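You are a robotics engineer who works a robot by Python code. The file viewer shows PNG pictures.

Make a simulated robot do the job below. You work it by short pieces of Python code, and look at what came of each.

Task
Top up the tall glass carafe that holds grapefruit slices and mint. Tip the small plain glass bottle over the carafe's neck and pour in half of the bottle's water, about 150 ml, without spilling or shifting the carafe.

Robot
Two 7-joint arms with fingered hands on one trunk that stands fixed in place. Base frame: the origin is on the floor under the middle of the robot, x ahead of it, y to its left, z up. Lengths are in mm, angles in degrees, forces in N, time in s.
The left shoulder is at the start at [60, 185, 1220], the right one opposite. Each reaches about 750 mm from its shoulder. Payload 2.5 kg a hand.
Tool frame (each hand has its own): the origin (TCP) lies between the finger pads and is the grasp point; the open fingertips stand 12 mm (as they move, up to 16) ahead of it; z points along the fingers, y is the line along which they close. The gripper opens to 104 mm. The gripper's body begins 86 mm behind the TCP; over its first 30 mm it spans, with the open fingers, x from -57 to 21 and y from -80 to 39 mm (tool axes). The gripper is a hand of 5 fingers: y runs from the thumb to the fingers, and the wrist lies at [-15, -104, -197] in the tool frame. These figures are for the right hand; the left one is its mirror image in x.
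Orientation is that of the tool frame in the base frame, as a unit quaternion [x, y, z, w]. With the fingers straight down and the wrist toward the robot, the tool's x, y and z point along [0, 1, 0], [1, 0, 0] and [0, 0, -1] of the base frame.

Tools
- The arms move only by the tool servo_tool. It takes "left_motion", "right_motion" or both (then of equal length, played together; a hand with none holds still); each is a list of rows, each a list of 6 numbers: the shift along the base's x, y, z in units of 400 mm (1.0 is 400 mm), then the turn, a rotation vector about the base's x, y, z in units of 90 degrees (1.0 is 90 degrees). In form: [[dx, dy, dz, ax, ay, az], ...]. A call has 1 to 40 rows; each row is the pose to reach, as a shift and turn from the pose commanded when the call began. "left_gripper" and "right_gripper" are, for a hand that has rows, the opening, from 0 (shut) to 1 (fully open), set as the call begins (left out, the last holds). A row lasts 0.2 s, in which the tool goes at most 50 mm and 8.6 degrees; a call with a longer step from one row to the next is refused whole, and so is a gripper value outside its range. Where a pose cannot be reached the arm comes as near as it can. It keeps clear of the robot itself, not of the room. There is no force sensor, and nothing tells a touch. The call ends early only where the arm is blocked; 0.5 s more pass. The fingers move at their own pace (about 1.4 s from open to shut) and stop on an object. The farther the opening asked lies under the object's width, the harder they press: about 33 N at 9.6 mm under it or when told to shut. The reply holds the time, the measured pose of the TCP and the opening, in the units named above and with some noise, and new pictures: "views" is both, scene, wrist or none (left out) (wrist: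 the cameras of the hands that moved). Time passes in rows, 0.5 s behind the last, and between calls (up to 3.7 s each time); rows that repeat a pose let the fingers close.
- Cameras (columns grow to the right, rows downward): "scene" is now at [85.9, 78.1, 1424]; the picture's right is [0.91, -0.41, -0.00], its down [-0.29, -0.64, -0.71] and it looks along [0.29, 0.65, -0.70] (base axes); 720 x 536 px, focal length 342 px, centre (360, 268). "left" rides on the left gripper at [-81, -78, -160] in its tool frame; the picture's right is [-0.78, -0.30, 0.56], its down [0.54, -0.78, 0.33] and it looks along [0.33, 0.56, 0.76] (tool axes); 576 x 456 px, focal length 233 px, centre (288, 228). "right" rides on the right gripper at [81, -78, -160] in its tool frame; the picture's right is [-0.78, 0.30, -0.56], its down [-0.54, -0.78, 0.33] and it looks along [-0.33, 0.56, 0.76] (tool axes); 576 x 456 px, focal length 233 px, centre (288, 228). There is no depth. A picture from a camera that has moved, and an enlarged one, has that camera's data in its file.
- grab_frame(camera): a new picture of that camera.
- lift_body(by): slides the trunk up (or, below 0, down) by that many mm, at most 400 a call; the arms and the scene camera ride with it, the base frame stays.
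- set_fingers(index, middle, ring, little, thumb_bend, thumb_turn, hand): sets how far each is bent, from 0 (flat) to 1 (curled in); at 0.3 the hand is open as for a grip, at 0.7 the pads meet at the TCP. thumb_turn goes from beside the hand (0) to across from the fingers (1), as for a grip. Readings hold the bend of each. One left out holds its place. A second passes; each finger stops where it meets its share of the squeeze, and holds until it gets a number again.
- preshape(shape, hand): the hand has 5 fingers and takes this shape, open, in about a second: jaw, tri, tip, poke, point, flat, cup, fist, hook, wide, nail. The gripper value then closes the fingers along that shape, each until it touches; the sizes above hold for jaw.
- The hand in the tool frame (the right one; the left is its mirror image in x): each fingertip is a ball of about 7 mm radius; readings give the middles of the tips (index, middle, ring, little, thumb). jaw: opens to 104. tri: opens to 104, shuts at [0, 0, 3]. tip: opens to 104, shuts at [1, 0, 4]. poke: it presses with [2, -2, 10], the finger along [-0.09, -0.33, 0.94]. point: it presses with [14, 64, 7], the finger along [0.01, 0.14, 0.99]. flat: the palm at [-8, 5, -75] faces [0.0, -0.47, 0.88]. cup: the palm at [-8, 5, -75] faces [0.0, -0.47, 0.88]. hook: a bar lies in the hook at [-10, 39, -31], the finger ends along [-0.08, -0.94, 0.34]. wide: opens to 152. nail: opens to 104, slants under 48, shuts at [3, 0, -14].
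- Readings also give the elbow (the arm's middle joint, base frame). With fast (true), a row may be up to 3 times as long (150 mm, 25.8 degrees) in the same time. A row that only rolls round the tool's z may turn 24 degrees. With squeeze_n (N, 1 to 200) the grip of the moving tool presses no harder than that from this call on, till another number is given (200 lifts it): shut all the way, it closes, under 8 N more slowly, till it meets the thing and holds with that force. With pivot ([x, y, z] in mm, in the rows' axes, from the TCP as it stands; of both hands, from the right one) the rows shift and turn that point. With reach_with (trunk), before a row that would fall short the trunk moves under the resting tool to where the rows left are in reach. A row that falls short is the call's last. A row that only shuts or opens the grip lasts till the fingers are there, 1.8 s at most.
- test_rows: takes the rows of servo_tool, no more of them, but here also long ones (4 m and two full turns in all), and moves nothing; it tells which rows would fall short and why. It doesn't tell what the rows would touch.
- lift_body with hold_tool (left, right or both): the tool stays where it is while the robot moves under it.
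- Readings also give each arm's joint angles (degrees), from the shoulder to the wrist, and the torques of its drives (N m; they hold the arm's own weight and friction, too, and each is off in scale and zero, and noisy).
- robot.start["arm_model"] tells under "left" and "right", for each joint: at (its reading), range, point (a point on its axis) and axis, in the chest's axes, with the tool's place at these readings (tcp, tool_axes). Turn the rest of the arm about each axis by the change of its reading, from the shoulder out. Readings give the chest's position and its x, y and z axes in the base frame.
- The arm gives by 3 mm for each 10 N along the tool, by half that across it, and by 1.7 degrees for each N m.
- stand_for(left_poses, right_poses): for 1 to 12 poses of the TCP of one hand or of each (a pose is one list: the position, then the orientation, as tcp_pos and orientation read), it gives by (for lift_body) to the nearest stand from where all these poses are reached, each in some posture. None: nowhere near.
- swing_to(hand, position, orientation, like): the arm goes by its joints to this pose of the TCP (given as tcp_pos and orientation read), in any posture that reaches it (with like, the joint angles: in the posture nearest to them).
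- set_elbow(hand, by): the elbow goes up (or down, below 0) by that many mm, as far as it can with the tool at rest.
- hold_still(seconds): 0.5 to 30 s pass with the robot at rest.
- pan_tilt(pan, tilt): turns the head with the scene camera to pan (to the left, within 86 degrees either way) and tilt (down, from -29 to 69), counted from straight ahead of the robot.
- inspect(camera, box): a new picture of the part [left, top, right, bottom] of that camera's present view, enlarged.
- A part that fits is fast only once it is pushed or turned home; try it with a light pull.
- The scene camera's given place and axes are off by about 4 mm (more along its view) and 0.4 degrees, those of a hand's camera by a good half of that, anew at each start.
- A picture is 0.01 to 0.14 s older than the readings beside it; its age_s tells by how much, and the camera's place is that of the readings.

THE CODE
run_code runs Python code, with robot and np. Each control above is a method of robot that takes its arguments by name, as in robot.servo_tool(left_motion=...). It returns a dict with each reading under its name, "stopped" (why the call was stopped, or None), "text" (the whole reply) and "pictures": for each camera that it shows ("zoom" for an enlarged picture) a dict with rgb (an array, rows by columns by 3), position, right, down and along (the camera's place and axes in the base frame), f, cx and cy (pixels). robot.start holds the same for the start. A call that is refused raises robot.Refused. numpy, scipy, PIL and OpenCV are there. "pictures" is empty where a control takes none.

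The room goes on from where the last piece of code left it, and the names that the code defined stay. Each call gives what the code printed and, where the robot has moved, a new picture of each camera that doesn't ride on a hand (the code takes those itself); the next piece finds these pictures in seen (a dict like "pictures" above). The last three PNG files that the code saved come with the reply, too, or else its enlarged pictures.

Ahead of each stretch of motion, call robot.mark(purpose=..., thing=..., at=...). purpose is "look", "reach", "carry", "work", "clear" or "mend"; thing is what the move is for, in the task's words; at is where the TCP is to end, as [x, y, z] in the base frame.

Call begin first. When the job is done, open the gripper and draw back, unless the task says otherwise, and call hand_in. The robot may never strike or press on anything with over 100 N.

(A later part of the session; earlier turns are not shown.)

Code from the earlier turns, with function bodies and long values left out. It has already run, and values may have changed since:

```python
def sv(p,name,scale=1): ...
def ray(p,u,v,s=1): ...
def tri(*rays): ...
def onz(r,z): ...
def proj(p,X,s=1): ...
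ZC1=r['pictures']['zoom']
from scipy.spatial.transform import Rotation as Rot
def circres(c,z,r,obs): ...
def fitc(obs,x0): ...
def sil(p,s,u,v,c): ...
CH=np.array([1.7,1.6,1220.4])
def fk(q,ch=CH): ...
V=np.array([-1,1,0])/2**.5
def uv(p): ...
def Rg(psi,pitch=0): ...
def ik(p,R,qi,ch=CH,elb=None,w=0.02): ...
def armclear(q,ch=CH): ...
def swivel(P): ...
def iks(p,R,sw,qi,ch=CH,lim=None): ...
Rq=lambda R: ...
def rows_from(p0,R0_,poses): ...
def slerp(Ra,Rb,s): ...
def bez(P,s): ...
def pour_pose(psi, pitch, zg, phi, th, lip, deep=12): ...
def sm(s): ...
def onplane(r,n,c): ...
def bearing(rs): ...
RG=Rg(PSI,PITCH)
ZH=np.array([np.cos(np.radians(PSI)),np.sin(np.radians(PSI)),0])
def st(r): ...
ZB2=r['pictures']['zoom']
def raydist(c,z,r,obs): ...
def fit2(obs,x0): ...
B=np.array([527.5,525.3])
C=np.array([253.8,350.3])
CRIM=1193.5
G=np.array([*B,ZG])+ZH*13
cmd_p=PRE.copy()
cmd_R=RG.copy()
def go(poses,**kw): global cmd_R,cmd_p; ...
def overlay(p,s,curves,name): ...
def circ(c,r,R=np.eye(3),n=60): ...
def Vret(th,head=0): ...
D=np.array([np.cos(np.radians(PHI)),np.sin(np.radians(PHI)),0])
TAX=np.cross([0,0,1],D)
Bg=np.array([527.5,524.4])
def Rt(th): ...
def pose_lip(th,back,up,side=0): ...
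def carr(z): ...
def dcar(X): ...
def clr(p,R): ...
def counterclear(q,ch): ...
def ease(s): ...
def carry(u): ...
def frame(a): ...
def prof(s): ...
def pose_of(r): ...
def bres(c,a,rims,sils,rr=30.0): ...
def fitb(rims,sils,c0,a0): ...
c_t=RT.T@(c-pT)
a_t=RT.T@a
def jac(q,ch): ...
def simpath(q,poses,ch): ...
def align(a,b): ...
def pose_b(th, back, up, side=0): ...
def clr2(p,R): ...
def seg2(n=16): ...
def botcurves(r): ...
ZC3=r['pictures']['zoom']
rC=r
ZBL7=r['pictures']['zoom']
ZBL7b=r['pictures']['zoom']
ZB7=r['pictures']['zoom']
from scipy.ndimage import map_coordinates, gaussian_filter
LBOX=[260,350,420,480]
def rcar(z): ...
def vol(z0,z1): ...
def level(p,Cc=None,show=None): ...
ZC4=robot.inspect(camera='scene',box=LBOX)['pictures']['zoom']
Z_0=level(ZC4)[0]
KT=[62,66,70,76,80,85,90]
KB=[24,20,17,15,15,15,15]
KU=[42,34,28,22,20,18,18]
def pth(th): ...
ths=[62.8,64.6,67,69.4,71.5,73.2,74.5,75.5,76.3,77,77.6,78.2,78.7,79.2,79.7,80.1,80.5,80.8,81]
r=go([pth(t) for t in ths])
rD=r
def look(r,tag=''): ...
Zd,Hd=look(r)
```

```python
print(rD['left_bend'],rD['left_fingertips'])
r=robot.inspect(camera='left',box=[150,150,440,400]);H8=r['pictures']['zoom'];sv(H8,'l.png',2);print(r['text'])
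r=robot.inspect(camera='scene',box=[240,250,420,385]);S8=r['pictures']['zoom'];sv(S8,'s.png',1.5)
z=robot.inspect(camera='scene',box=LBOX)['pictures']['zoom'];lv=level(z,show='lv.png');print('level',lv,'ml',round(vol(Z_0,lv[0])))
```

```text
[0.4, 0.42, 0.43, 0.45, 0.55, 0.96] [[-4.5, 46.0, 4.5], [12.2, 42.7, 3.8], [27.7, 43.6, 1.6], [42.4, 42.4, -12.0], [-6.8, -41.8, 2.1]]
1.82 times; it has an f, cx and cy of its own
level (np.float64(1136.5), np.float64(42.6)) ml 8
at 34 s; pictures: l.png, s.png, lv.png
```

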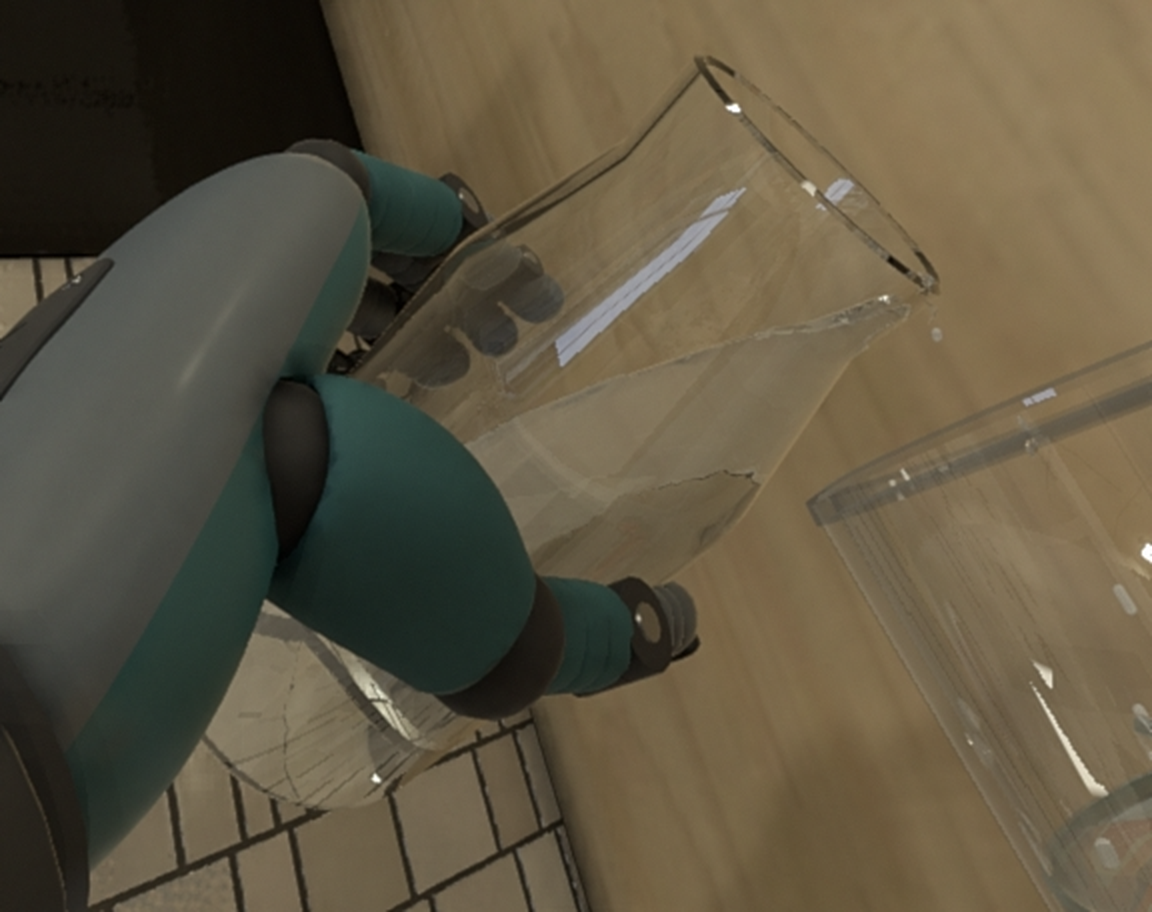

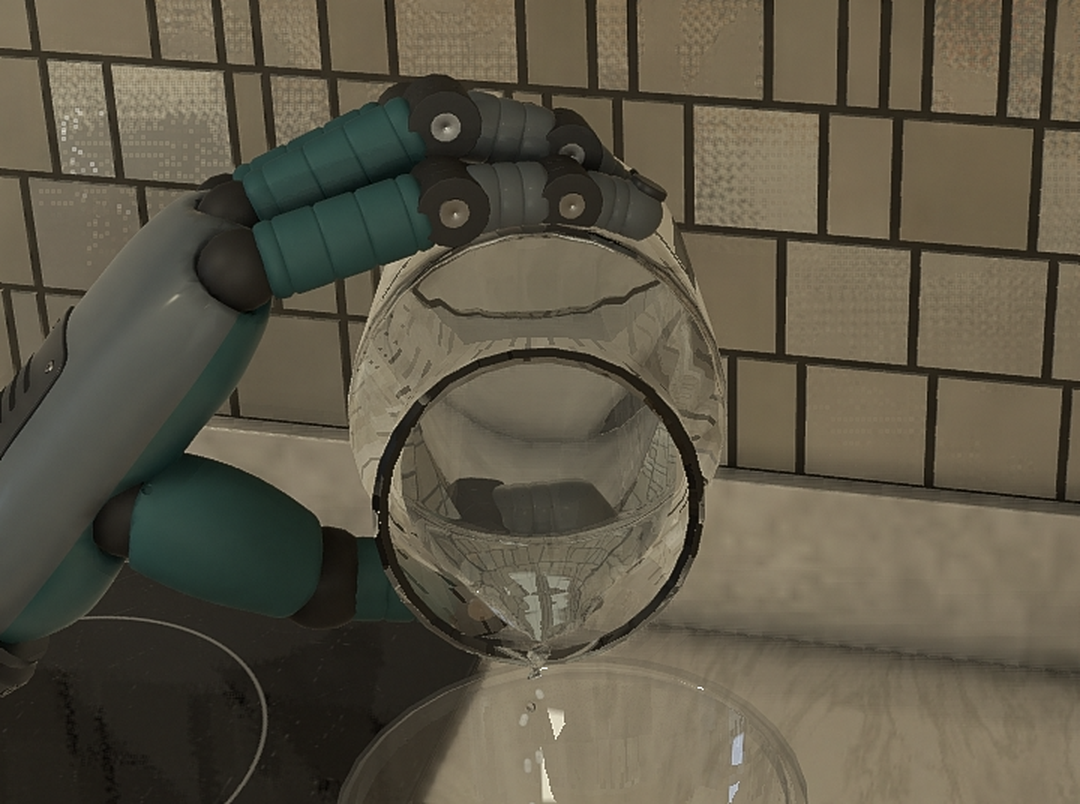

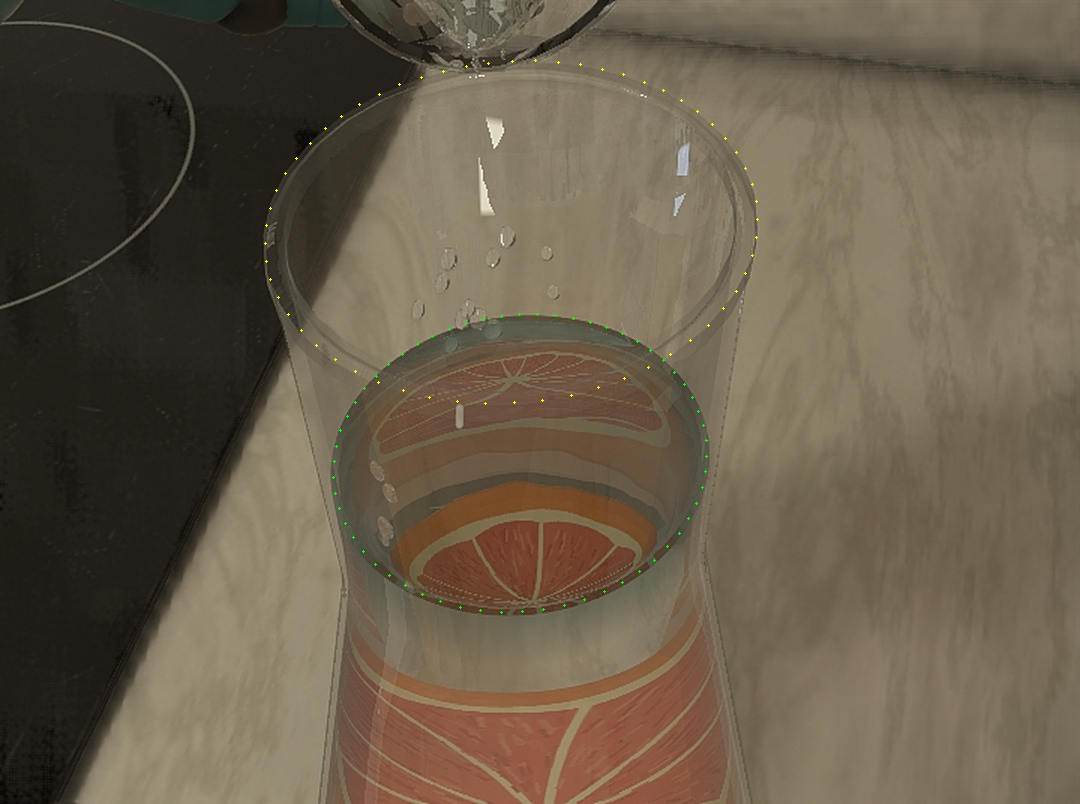

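```python
def camtool(p,u,v,s):
    return np.round([ (u/s-p['cx'])/p['f']*232.9+288,(v/s-p['cy'])/p['f']*232.9+228],1)
print('t22',camtool(ZBL7b,716,72,2),camtool(ZBL7b,941,322,2));print('t27',camtool(Hd,489,117,2),camtool(Hd,669,291,2));print('t32',camtool(H8,697,57,2),camtool(H8,939,291,2))
pT,RT=pose_of(rD)
rimS=[(S8,1.5,[(373,505),(388,435),(440,378),(530,348),(620,368),(680,425),(705,510),(690,580),(640,635),(590,657),(480,652),(420,612),(385,560)])]
rimH=[(H8,2,[(700,56),(695,64),(728,108),(800,187),(870,250),(925,288),(939,287),(918,240),(850,172),(735,68)])]
silH=[(H8,2,[(455,255),(410,310),(365,368),(700,558),(665,583),(470,736),(430,763),(385,797)])]
silS=[(S8,1.5,[(348,400),(727,410),(366,320),(703,305),(388,255),(680,232)])]
for name,ri,si in [('hand',rimH,silH),('both',rimS+rimH,silS+silH)]:
    c,a,res=fitb(ri,si,pT+RT@c_t,RT@a_t)
    dn=np.array([0,0,-1.]);dn=dn-(dn@a)*a;dn/=np.linalg.norm(dn);lip=c+dn*29.5-[*C,CRIM]
    print(name,(RT.T@(c-pT)).round(1),(RT.T@a).round(3),'tilt',np.degrees(np.arccos(a[2])).round(1),'az',np.degrees(np.arctan2(a[1],a[0])).round(1),'lip back,side,up',(-lip@D).round(1),(lip@TAX).round(1),lip[2].round(1),np.abs(res).max())
print(c_t,a_t,TAX)
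```

```text
t22 [333.4 169.7] [395.  238.3]
t27 [328.2 166.2] [393.8 229.6]
t32 [328.2 165.6] [394.5 229.8]
hand [-78.6   9.1 -24.7] [-0.973  0.098 -0.207] tilt 77.2 az -120.5 lip back,side,up 12.6 -0.1 25.1 0.7
both [-78.3   7.  -28.6] [-0.977  0.106 -0.183] tilt 77.0 az -119.0 lip back,side,up 12.0 -4.1 23.8 3.1
[-76.8404926    3.96201159 -23.61558311] [-0.98720494  0.04356611 -0.1533897 ] [ 0.88294759 -0.46947156  0.        ]
at 34 s; pictures: none, as the robot has not moved
```

```python
c_t=np.array([-78.4,7.6,-27.8]);a_t=np.array([-0.976,0.103,-0.19]);a_t/=np.linalg.norm(a_t)
def lipstate(p,R):
    a=R@a_t;c=p+R@c_t;dn=np.array([0,0,-1.]);dn=dn-(dn@a)*a;dn/=np.linalg.norm(dn);return c+dn*29.5,np.degrees(np.arccos(a[2]))
def tip_about_lip(dth,lip_to,ss):
    lip,th=lipstate(cmd_p,cmd_R);out=[]
    for s in ss:
        Q=Rt(dth*s);out.append((lip+(lip_to-lip)*min(1,s*1.6)+Q@(cmd_p-lip),Q@cmd_R))
    return out
LT=np.array([*C,CRIM+21])-D*15
print(lipstate(cmd_p,cmd_R),LT)
poses=tip_about_lip(5.5,LT,[.1,.22,.34,.45,.55,.64,.73,.81,.88,.94,.98,1])
print([clr2(*x) for x in poses[::3]])
r=go(poses);rE=r;print(r['left_bend'],lipstate(*pose_of(r)))
Ze,He=look(r)
```

```text
(array([ 256.16636462,  362.01138267, 1217.93476438]), np.float64(77.26099821280127)) [ 260.84207344  363.54421389 1214.5       ]
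[(12, 29), (12, 31), (13, 33), (14, 33)]
t 40.4 stopped None tcp [313.8, 431.9, 1232.7] [0.627, 0.439, 0.372, 0.525] open 63.0
 q [ -2.2  29.4  77.5 108.6 121.6 -70.9 -47.5] tau [3.93, 9.37, 1.29, 3.48, 1.5, 1.57, -0.08] elbow [276. 198. 994.] sw 8 clear 84 chest [   2.6    2.3 1220.9]
 err [0.  0.1 0.6] [-0.17  0.02 -0.01]
[0.4, 0.42, 0.43, 0.45, 0.55, 0.96] (array([ 260.8785664 ,  363.54688896, 1215.27597612]), np.float64(82.60203419527609))
level (np.float64(1149.75), np.float64(44.0)) ml 62
at 42 s; pictures: scene, lv.png, o.png
```

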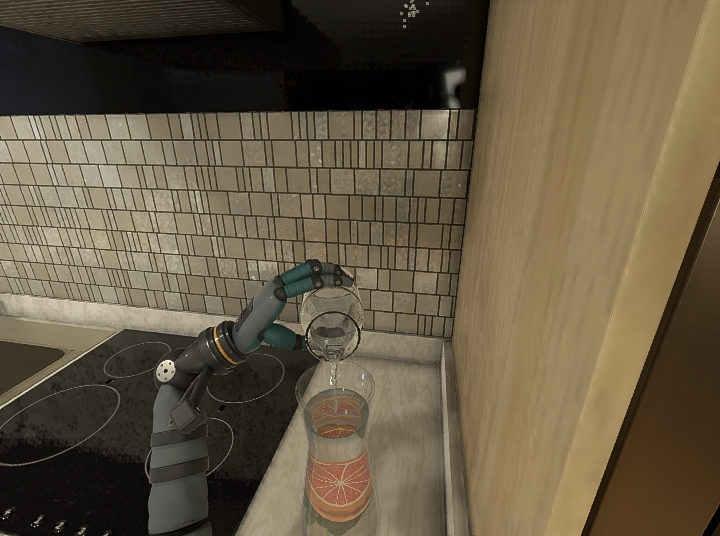

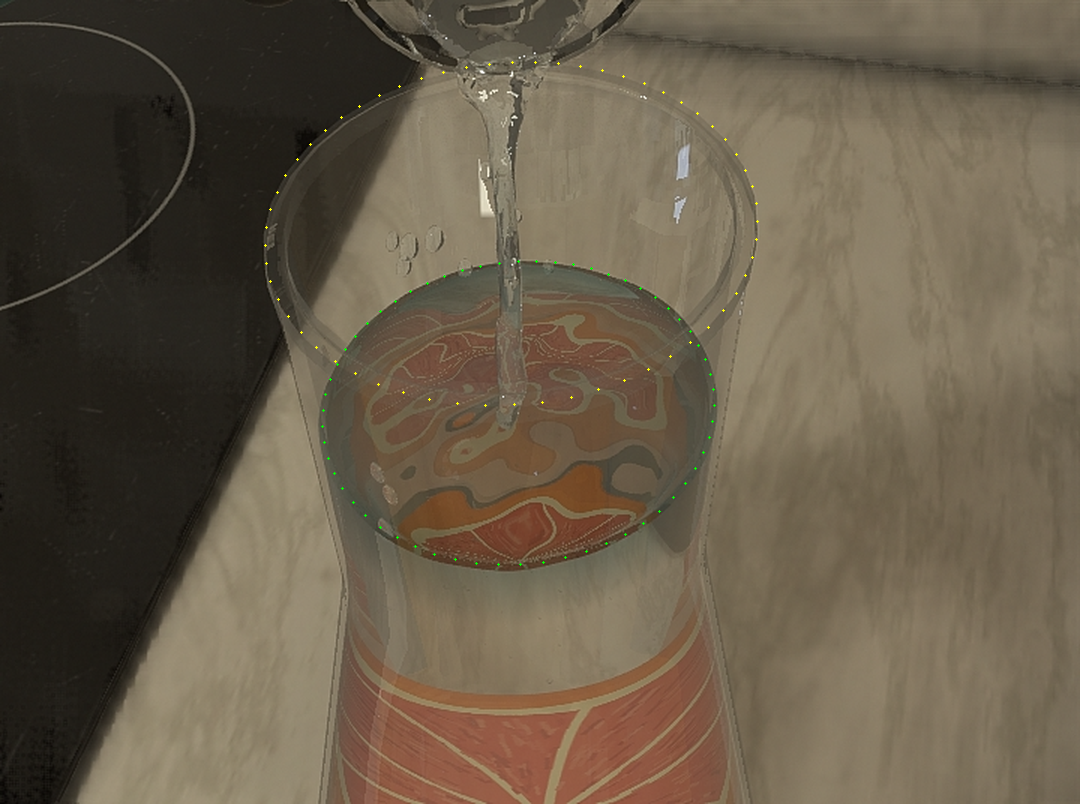

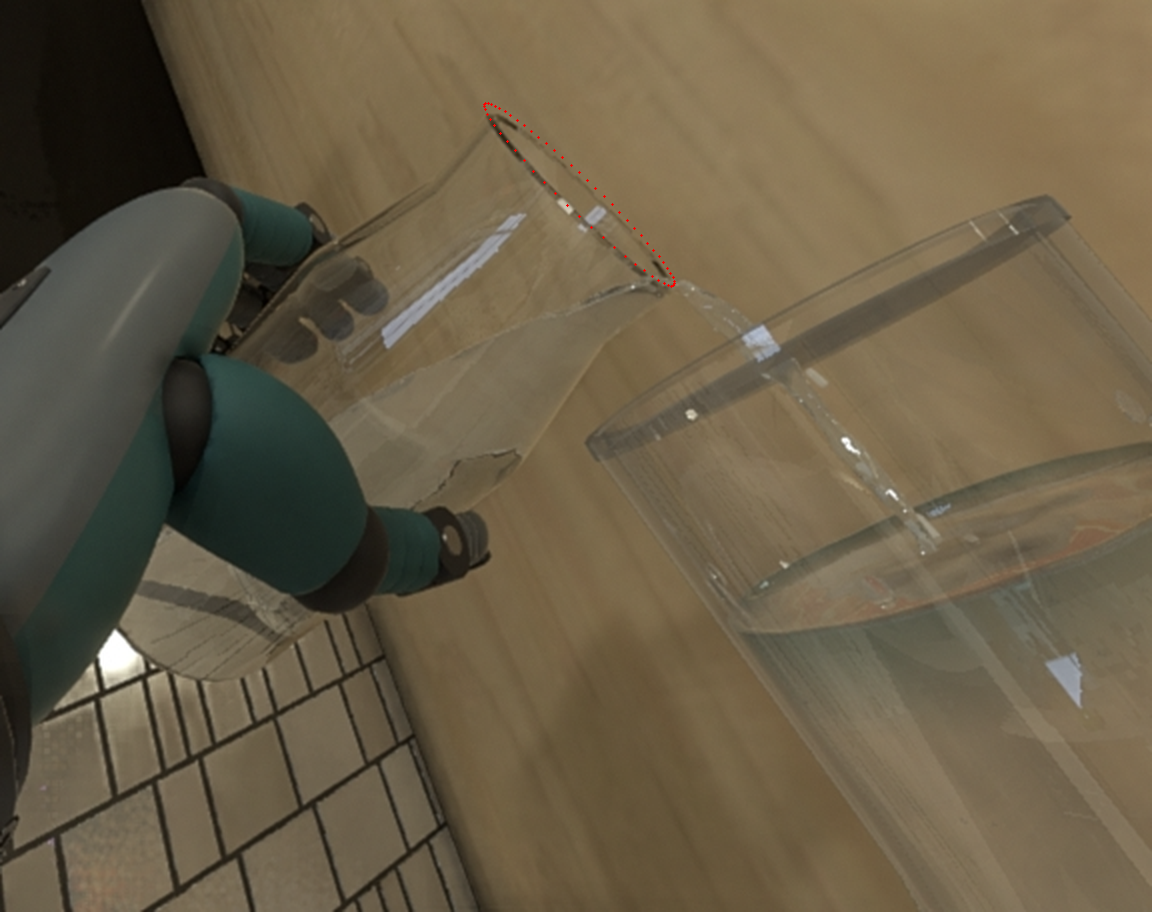

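```python
def readml():
    z=robot.inspect(camera='scene',box=LBOX)['pictures']['zoom'];lv=level(z);return vol(Z_0,lv[0]),lv,z
m,lv,z=readml();print('now',round(m),lv)
hist=[m]
if m<140:
    dth=float(np.clip((150-m)/18.0+0.3,0.8,2.8));print('dth',dth)
    r=go(tip_about_lip(dth,LT+[0,0,-1],[.2,.45,.7,.9,1]))
    for k in range(24):
        m,lv,z=readml();hist.append(m);print(round(m,1),lv)
        rate=max(0,(hist[-1]-hist[-3])/2) if len(hist)>3 else 3
        if m+1.6*rate>=149.5 or lv[1]<15:break
        if len(hist)>6 and hist[-1]-hist[-5]<1.5:break
lip,th=lipstate(cmd_p,cmd_R);poses=[]
for t in [th-1.5,th-4.5,th-8.5,th-13,th-17,th-20,th-22,th-23]:
    Q=Rt(t-th);lt=np.array([*C,CRIM+np.interp(t,KT,KU)+2])-D*np.interp(t,[62,70,90],[20,15,15])
    poses.append((lt+Q@(cmd_p-lip),Q@cmd_R))
r=go(poses);rF=r;print([clr2(*x) for x in poses],r['left_bend'])
Zf,Hf=look(r)
```

```text
now 111 (np.float64(1160.75), np.float64(46.8))
dth 2.4851321609114554
t 47.7 stopped None tcp [312.7, 431.0, 1236.1] [0.635, 0.425, 0.388, 0.516] open 62.8
 q [ -1.1  29.9  77.4 108.  122.1 -72.  -49.9] tau [3.99, 8.75, 0.81, 3.31, 1.42, 1.47, -0.06] elbow [283. 196. 996.] sw 7 clear 85 chest [   2.2    2.4 1221.2]
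 err [-0.6 -0.1  1.3] [ 0.17 -0.01 -0.07]
123.2 (np.float64(1163.5), np.float64(45.7))
133.5 (np.float64(1165.75), np.float64(43.8))
140.5 (np.float64(1167.25), np.float64(41.5))
t 51.2 stopped None tcp [316.0, 437.2, 1223.9] [0.567, 0.535, 0.243, 0.577] open 62.8
 q [ -9.4  28.4  77.8 113.  116.3 -62.5 -26.1] tau [3.2, 8.19, 1.47, 3.45, 1.33, 1.49, -0.06] elbow [252. 215. 997.] sw 15 clear 81 chest [   2.1    2.4 1221.2]
 err [-0.3  0.3  0.2] [-0.09  0.3  -0.1 ]
[(14, 34), (13, 32), (12, 30), (13, 27), (15, 25), (17, 24), (20, 23), (21, 22)] [0.4, 0.42, 0.43, 0.45, 0.55, 0.96]
level (np.float64(1169.25), np.float64(39.2)) ml 150
at 51 s; pictures: scene, lv.png, o.png
```

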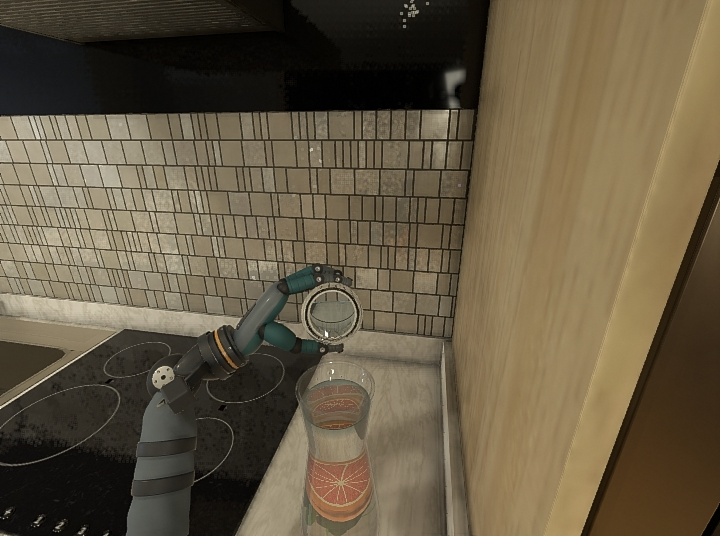

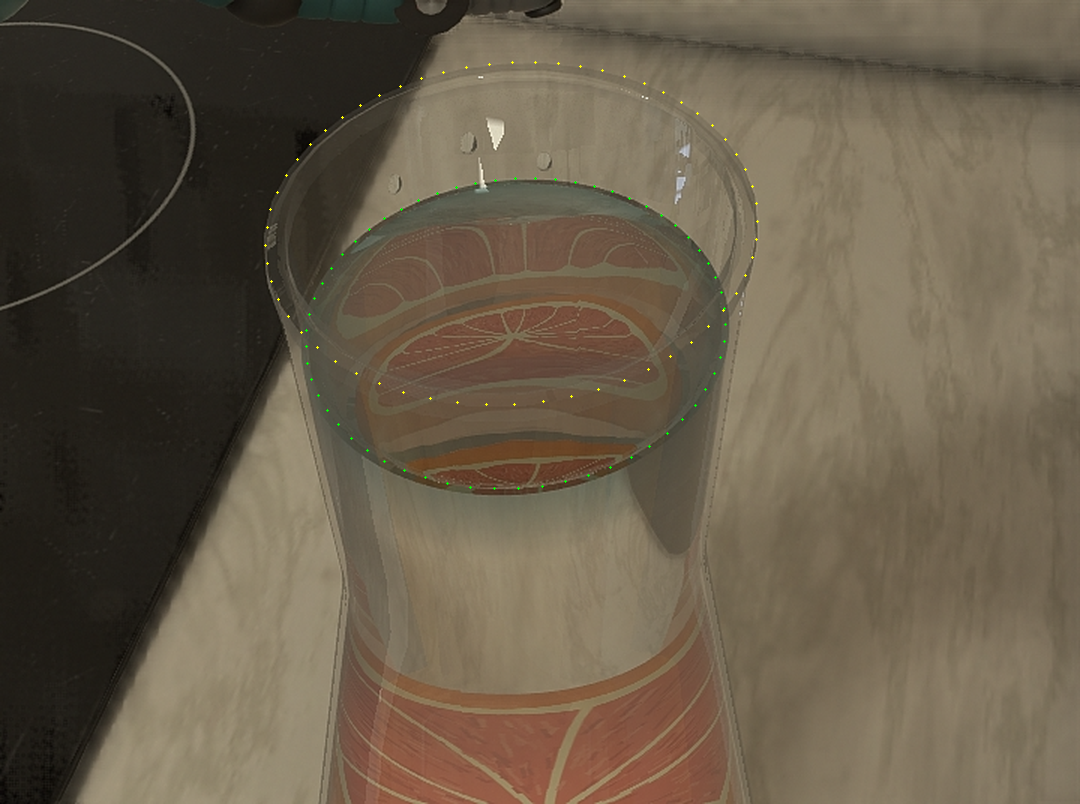

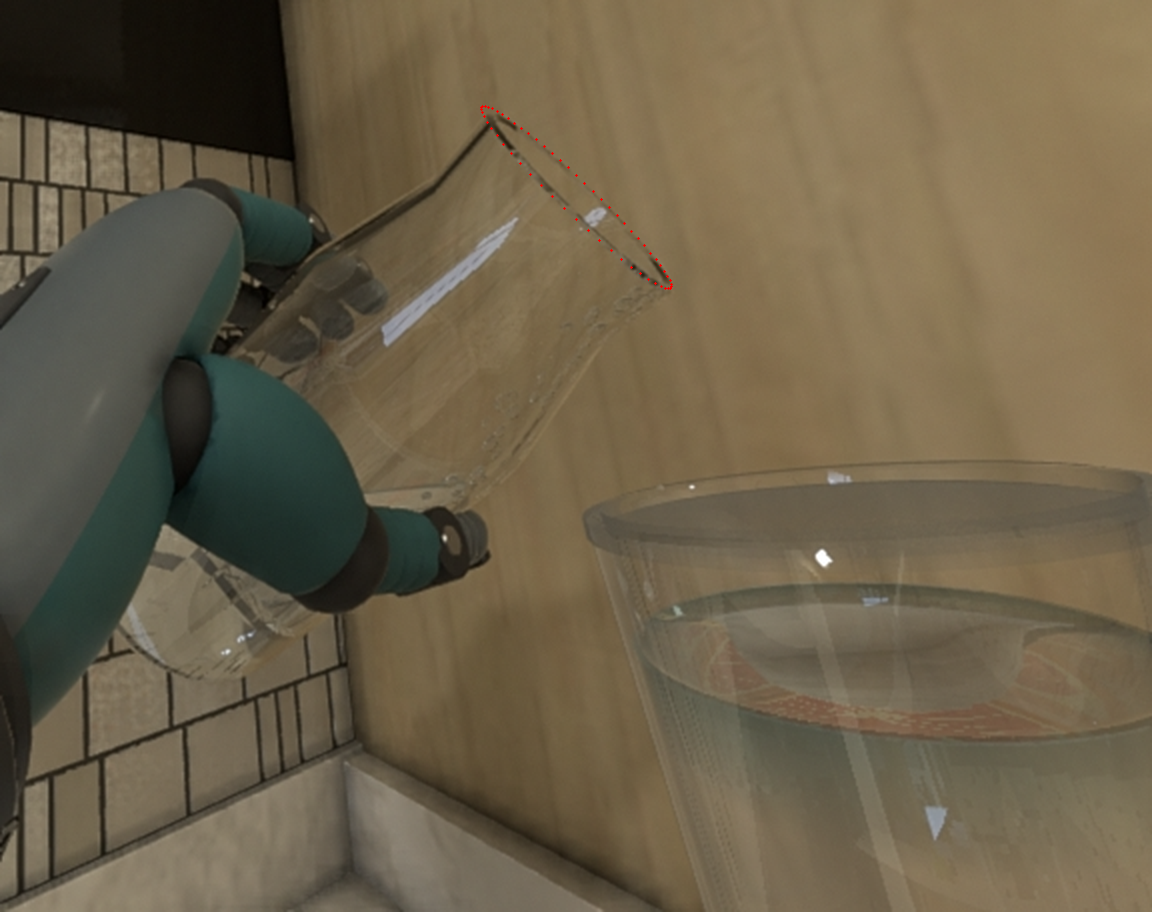

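```python
RUP=align(RG@a_t,np.array([0,0,1.]))@RG
PSET=np.array([*Bg,1077.])-RUP@c_t
PHI_=PSET+[0,0,130+14]
print(PSET,G,np.degrees(Rot.from_matrix(RUP@RG.T).as_rotvec()))
ctrl=[cmd_p,cmd_p-D*70+[0,0,12],PHI_+[-45,15,70],PHI_]
n=22
ret=[(bez(ctrl,ease(i/n)),slerp(cmd_R,RUP,sm(min(1,i/n/0.85)))) for i in range(1,n+1)]
qn=np.array(rF['left_joint angles']);o=simpath(qn,ret,CH);prev=cmd_p
for i,(q,(p,R)) in enumerate(zip(o,ret)):
    if i%2:print(i+1,uv(p),round(np.linalg.norm(p-prev)),round(lipstate(p,R)[1]),clr2(p,R),q.round(0),'sw',round(swivel(fk(q)[2])),uv(fk(q)[2][3]),round(armclear(q)))
    prev=p
for dz in(0,-40,-80,-130):
    ch=CH+[0,0,dz];print(dz,round(armclear(o[-1],ch)),uv(fk(o[-1],ch)[2][3]))
print(robot.test_rows(left_motion=rows_from(cmd_p,cmd_R,ret))['text'])
```

```text
[537.7746235  517.56425488 994.38726066] [537.7441398  517.29640082 988.        ] [ 3.44421859 -5.19956143 -0.        ]
2 [ 537.   86. 1224.] 3 60 (25, 24) [ -9.  29.  77. 111. 116. -62. -25.] sw 16 [255. 216. 997.] 83
4 [ 550.   88. 1226.] 8 55 (38, 32) [-11.  31.  76. 110. 114. -59. -19.] sw 18 [ 259.  225. 1004.] 86
6 [ 572.   88. 1226.] 12 47 (59, 46) [-12.  35.  73. 107. 111. -56. -11.] sw 22 [ 267.  237. 1016.] 90
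8 [ 602.   81. 1224.] 17 38 (88, 68) [-13.  41.  69. 103. 108. -51.  -2.] sw 26 [ 281.  249. 1032.] 94
10 [ 638.   68. 1217.] 20 28 (121, 95) [-13.  47.  62.  97. 105. -47.   8.] sw 32 [ 300.  257. 1052.] 101
12 [ 674.   49. 1205.] 21 18 (157, 110) [-11.  53.  53.  90. 103. -42.  17.] sw 38 [ 321.  259. 1073.] 98
14 [ 705.   29. 1189.] 20 10 (190, 129) [ -6.  59.  42.  82. 104. -38.  23.] sw 45 [ 342.  255. 1092.] 91
16 [ 727.   10. 1171.] 16 4 (215, 146) [  1.  62.  31.  76. 106. -36.  27.] sw 49 [ 358.  246. 1103.] 83
18 [ 739.   -4. 1154.] 11 0 (232, 155) [  7.  62.  23.  72. 106. -35.  27.] sw 50 [ 368.  235. 1104.] 76
20 [ 745.  -12. 1143.] 6 0 (238, 157) [ 11.  60.  19.  69. 106. -35.  25.] sw 49 [ 372.  226. 1100.] 69
22 [ 746.  -14. 1138.] 1 0 (239, 157) [ 12.  60.  19.  69. 106. -35.  24.] sw 48 [ 372.  223. 1098.] 66
0 66 [ 372.  223. 1098.]
-40 61 [ 372.  223. 1058.]
-80 56 [ 372.  223. 1018.]
-130 51 [372. 223. 968.]
every row is in reach
left fingertips at the last pose, as now bent (base frame): [[568.0, 552.0, 1147.0], [565.0, 552.0, 1131.0], [561.0, 558.0, 1116.0], [549.0, 567.0, 1103.0], [515.0, 484.0, 1140.0]]
at 51 s; pictures: scene
```

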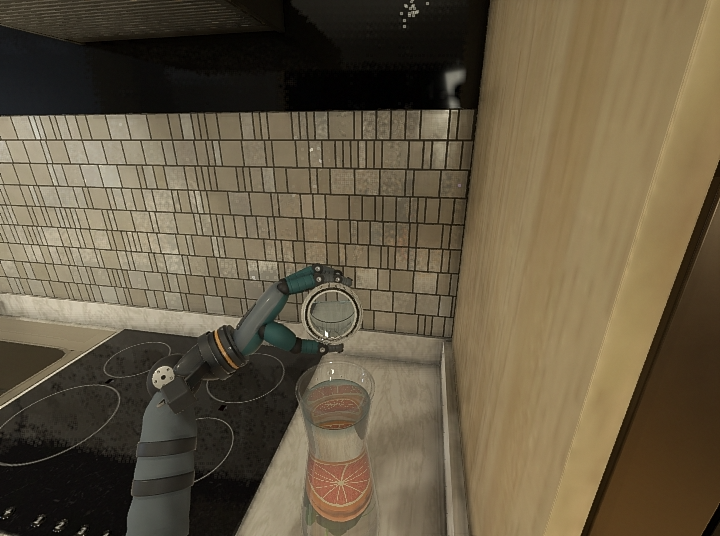

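```python
def mk(c1,c2,t0,t1,n=22,end=PHI_):
    ctrl=[cmd_p,cmd_p+c1,end+c2,end]
    return [(bez(ctrl,ease(i/n)),slerp(cmd_R,RUP,sm(np.clip((i/n-t0)/(t1-t0),0,1)))) for i in range(1,n+1)]
for c1,c2 in [(-D*70+[0,0,12],np.array([-45,15,70])),(-D*90+[0,0,0],np.array([-30,10,10])),(-D*60+[0,0,60],np.array([0,0,130])),(-D*60+V*70+[0,0,10],V*110+[0,0,20]),(-D*60-V*40+[0,0,10],np.array([-40,-40,40]))]:
    for t0,t1 in [(0,.55),(0,.85),(.3,1)]:
        P=mk(c1,c2,t0,t1);o=simpath(qn,P,CH);q=o[-1]
        print(c1.round(),c2.round(),t0,t1,'sw',round(swivel(fk(q)[2])),uv(fk(q)[2][3]),min(min(clr2(*x)) for x in P[::2]),min(round(armclear(q)) for q in o))
```

```text
[33. 62. 12.] [-45  15  70] 0 0.55 sw 53 [ 373.  231. 1107.] 22 71
[33. 62. 12.] [-45  15  70] 0 0.85 sw 48 [ 372.  223. 1098.] 22 66
[33. 62. 12.] [-45  15  70] 0.3 1 sw 44 [ 373.  216. 1091.] 22 59
[42. 79.  0.] [-30  10  10] 0 0.55 sw 49 [ 372.  224. 1099.] 22 67
[42. 79.  0.] [-30  10  10] 0 0.85 sw 45 [ 373.  217. 1092.] 22 61
[42. 79.  0.] [-30  10  10] 0.3 1 sw 41 [ 373.  211. 1086.] 22 47
[28. 53. 60.] [  0   0 130] 0 0.55 sw 63 [ 373.  243. 1126.] 21 78
[28. 53. 60.] [  0   0 130] 0 0.85 sw 55 [ 373.  232. 1109.] 22 72
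[28. 53. 60.] [  0   0 130] 0.3 1 sw 49 [ 372.  224. 1099.] 22 65
[-21. 102.  10.] [-78.  78.  20.] 0 0.55 sw 54 [ 373.  231. 1108.] 22 72
[-21. 102.  10.] [-78.  78.  20.] 0 0.85 sw 49 [ 372.  225. 1100.] 22 68
[-21. 102.  10.] [-78.  78.  20.] 0.3 1 sw 45 [ 373.  219. 1093.] 22 62
[56. 25. 10.] [-40 -40  40] 0 0.55 sw 48 [ 372.  223. 1097.] 20 62
[56. 25. 10.] [-40 -40  40] 0 0.85 sw 42 [ 373.  214. 1089.] 22 57
[56. 25. 10.] [-40 -40  40] 0.3 1 sw 39 [ 373.  207. 1083.] 20 46
at 51 s; pictures: none, as the robot has not moved
```

```python
ret=mk(-D*60+[0,0,60],np.array([0,0,130]),0,0.55,n=24)
print([clr2(*x) for x in ret[:8]],max(p[2] for p,R in ret))
robot.mark(purpose='carry',thing='small plain glass bottle, back to its place on the counter',at=PSET.round().tolist())
r=go(ret);rG=r;print(r['left_bend'])
H9=robot.inspect(camera='left',box=[150,150,440,400])['pictures']['zoom'];sv(H9,'l.png',2)
S9=robot.inspect(camera='scene',box=[335,245,485,375])['pictures']['zoom'];overlay(S9,1.5,botcurves(rG),'s.png')
```

```text
[(22, 22), (26, 21), (33, 21), (42, 23), (53, 30), (66, 42), (79, 58), (92, 73)] 1257.3705744001475
t 56.9 stopped None tcp [536.5, 518.4, 1139.7] [0.28, 0.718, -0.17, 0.614] open 61.9
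 q [  2.4  71.1  10.8  70.7 131.9 -24.3  14.7] tau [7.83, 12.32, 6.29, 2.82, 0.91, 1.04, 0.11] elbow [ 372.  254. 1140.] sw 69 clear 83 chest [   2.6    3.4 1218.5]
 err [-1.3  0.8  1.3] [-0.22  0.02  0.01]
[0.4, 0.42, 0.42, 0.44, 0.55, 0.96]
at 57 s; pictures: scene, l.png, s.png
```

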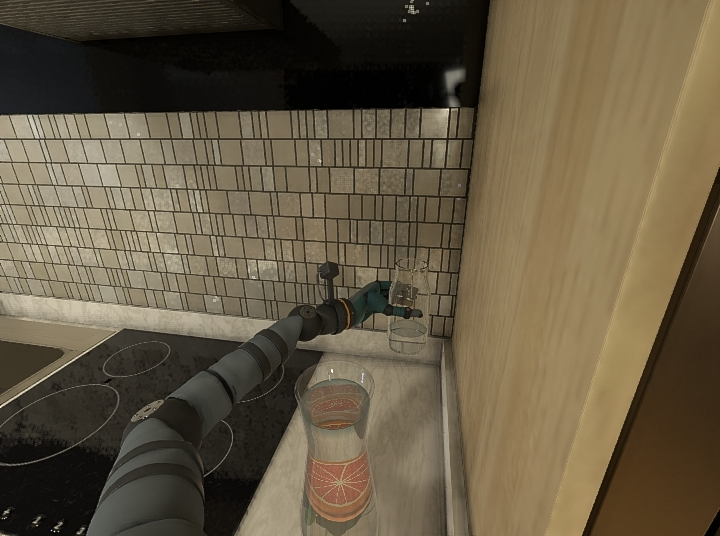

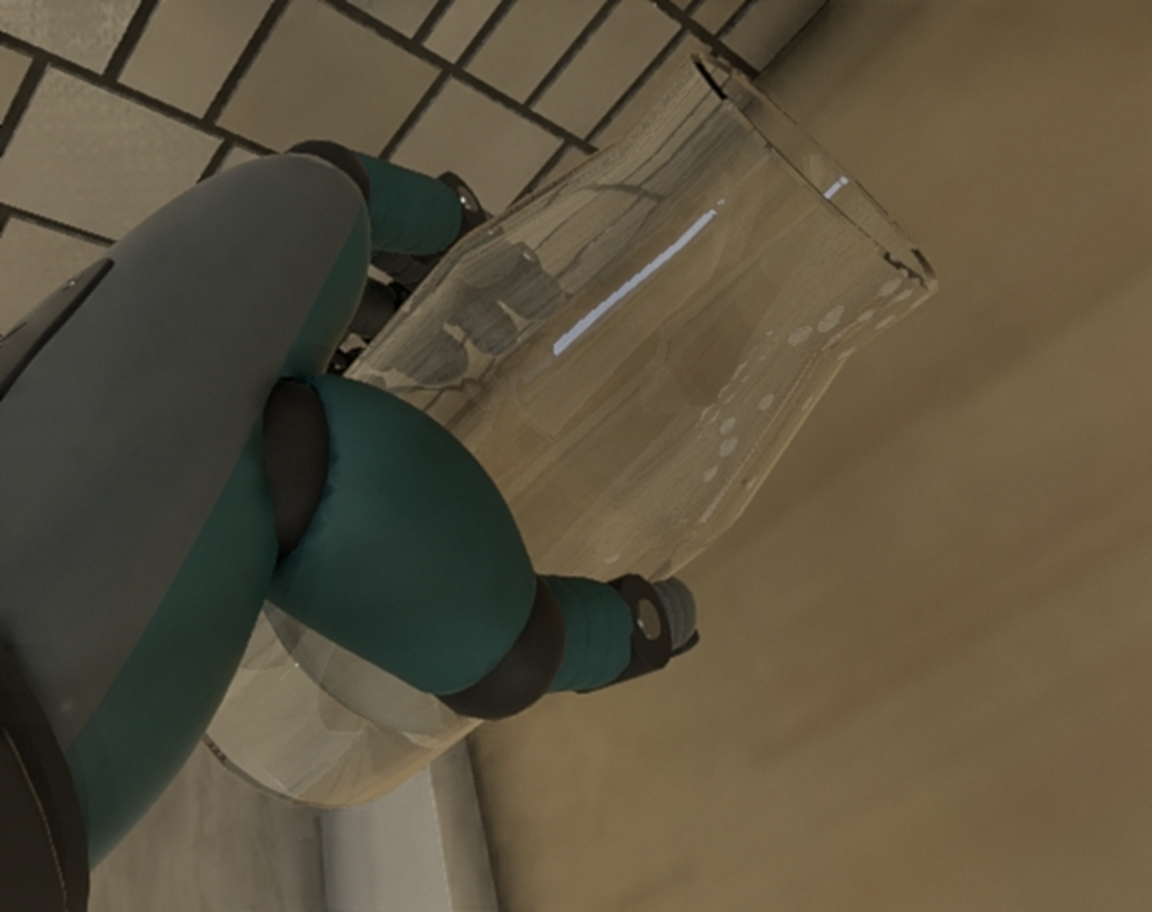

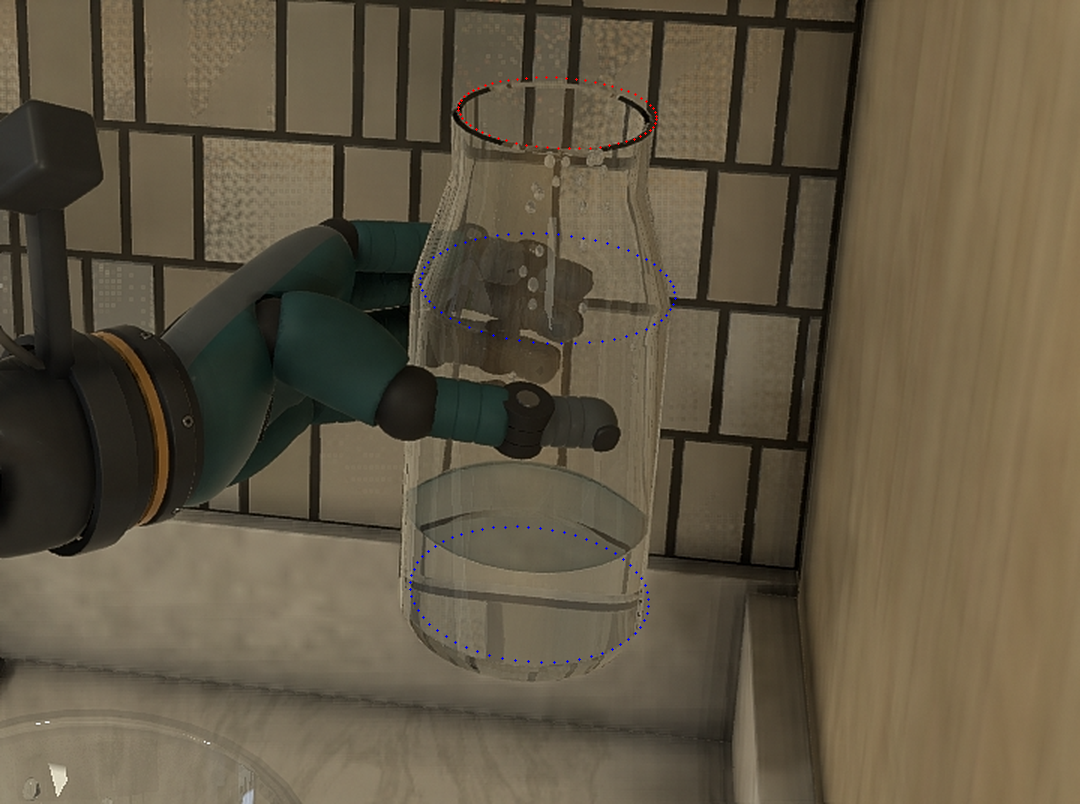

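```python
r=robot.lift_body(by=-128);st(r);rH=r
S10=robot.inspect(camera='scene',box=[345,255,475,370])['pictures']['zoom']
overlay(S10,1.5,[(circ([*B,1076.7],30.3),'red')],'s.png')
overlay(ZB2,1.5,[(circ([*B,1076.7],30.3),'red')],'s_old.png')
H10=robot.inspect(camera='left',box=[150,150,440,400])['pictures']['zoom'];sv(H10,'l.png',2)
print(S10['position'],ZB2['position'],S10['along'],ZB2['along'])
```

```text
t 59.0 stopped None tcp [534.5, 519.3, 1012.4] [0.28, 0.718, -0.17, 0.614] open 61.6
 q [  2.4  71.1  10.9  70.7 131.7 -24.3  14.7] tau [8.84, 11.47, 6.06, 2.29, 0.76, 1.07, 0.03] elbow [ 373.  256. 1011.] sw 68 clear 74 chest [   3.1    4.  1092.2]
[ 106.1   81.9 1330.7] [ 105.    81.5 1329. ] [ 0.518   0.7675 -0.3776] [ 0.5183  0.7677 -0.3769]
at 59 s; pictures: scene, s.png, s_old.png, l.png
```

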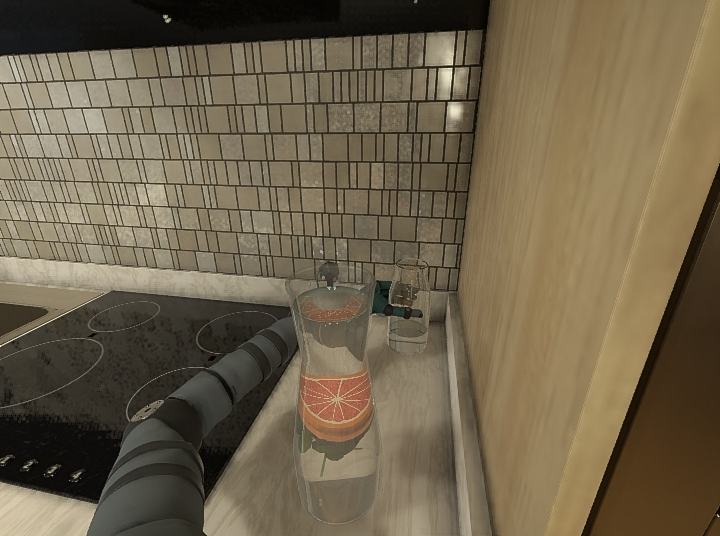

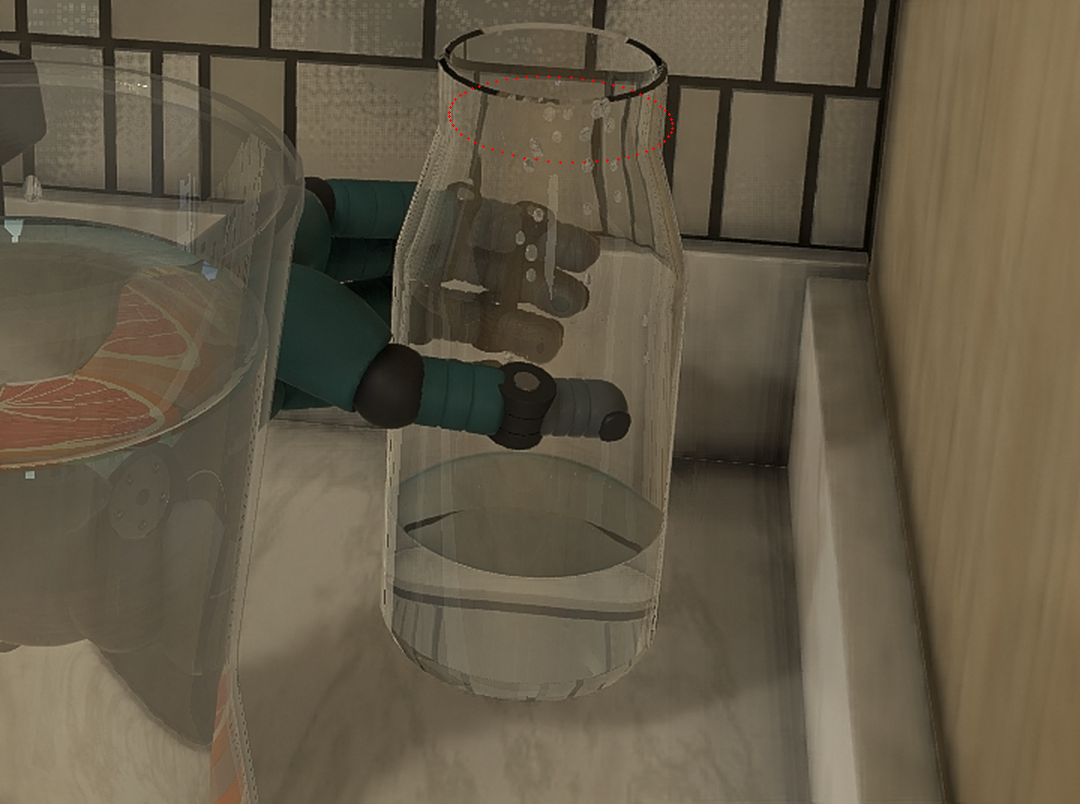

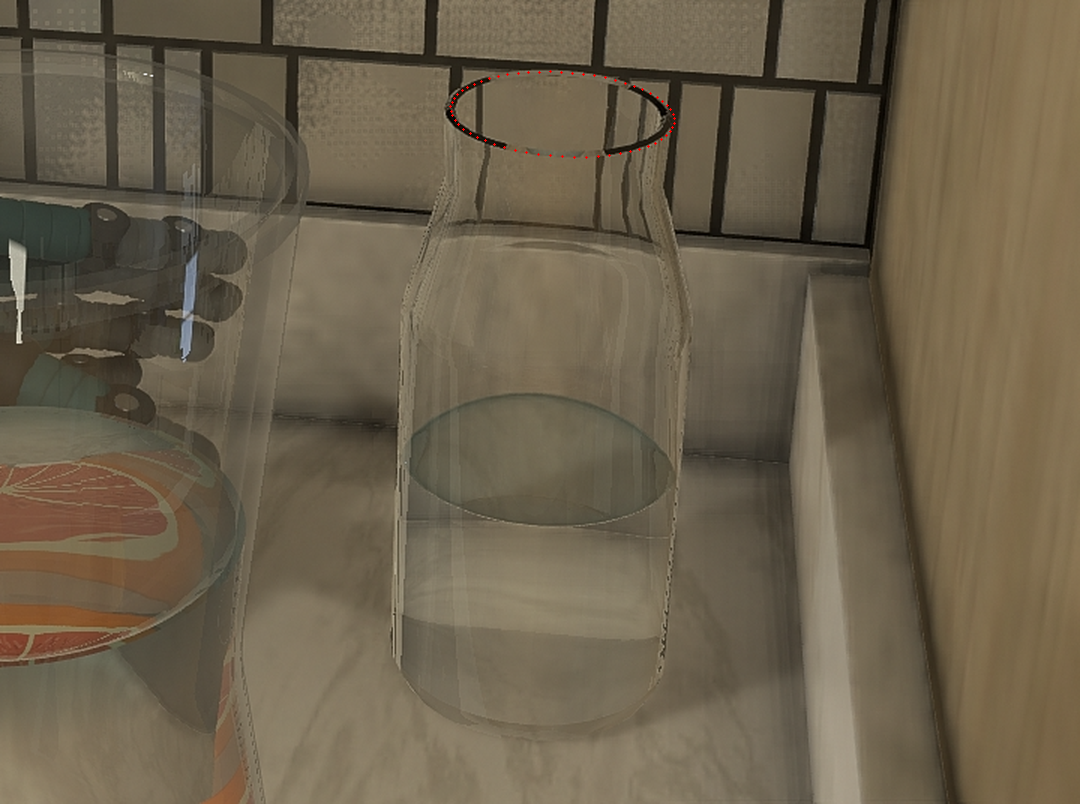

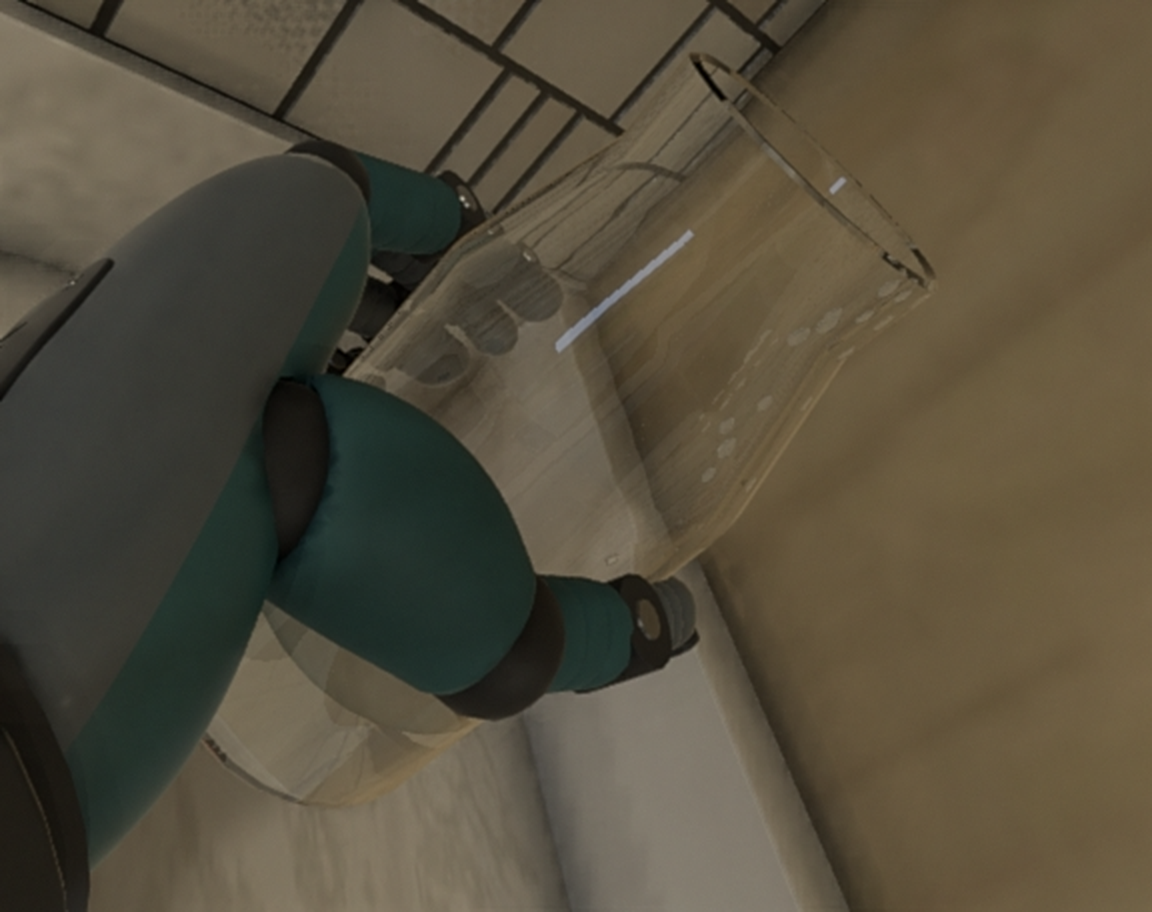

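```python
cmd_p=cmd_p+[0,0,-128]
p0=cmd_p.copy();p1=p0+ZH*1.5+[0,0,-18]
r=go([(p0+(p1-p0)*s,cmd_R) for s in (.15,.4,.65,.83,.94,1)]);print(r['left_bend'])
S11=robot.inspect(camera='scene',box=[345,255,475,370])['pictures']['zoom']
overlay(S11,1.5,[(circ([*B,1076.7],30.3),'red')],'s.png')
H11=robot.inspect(camera='left',box=[150,150,440,400])['pictures']['zoom'];sv(H11,'l.png',2)
```

```text
t 60.3 stopped None tcp [535.1, 516.9, 996.4] [0.282, 0.716, -0.169, 0.616] open 61.4
 q [  3.4  67.8  11.1  69.7 131.  -24.9  11.8] tau [5.86, 9.31, 3.02, 2.13, 0.15, 0.54, -0.1] elbow [368. 248. 994.] sw 66 clear 66 chest [   3.1    1.3 1092. ]
 err [-3.9  0.3  4. ] [-0.1  -0.35 -0.12]
[0.4, 0.42, 0.42, 0.44, 0.55, 0.96]
at 60 s; pictures: scene, s.png, l.png
```

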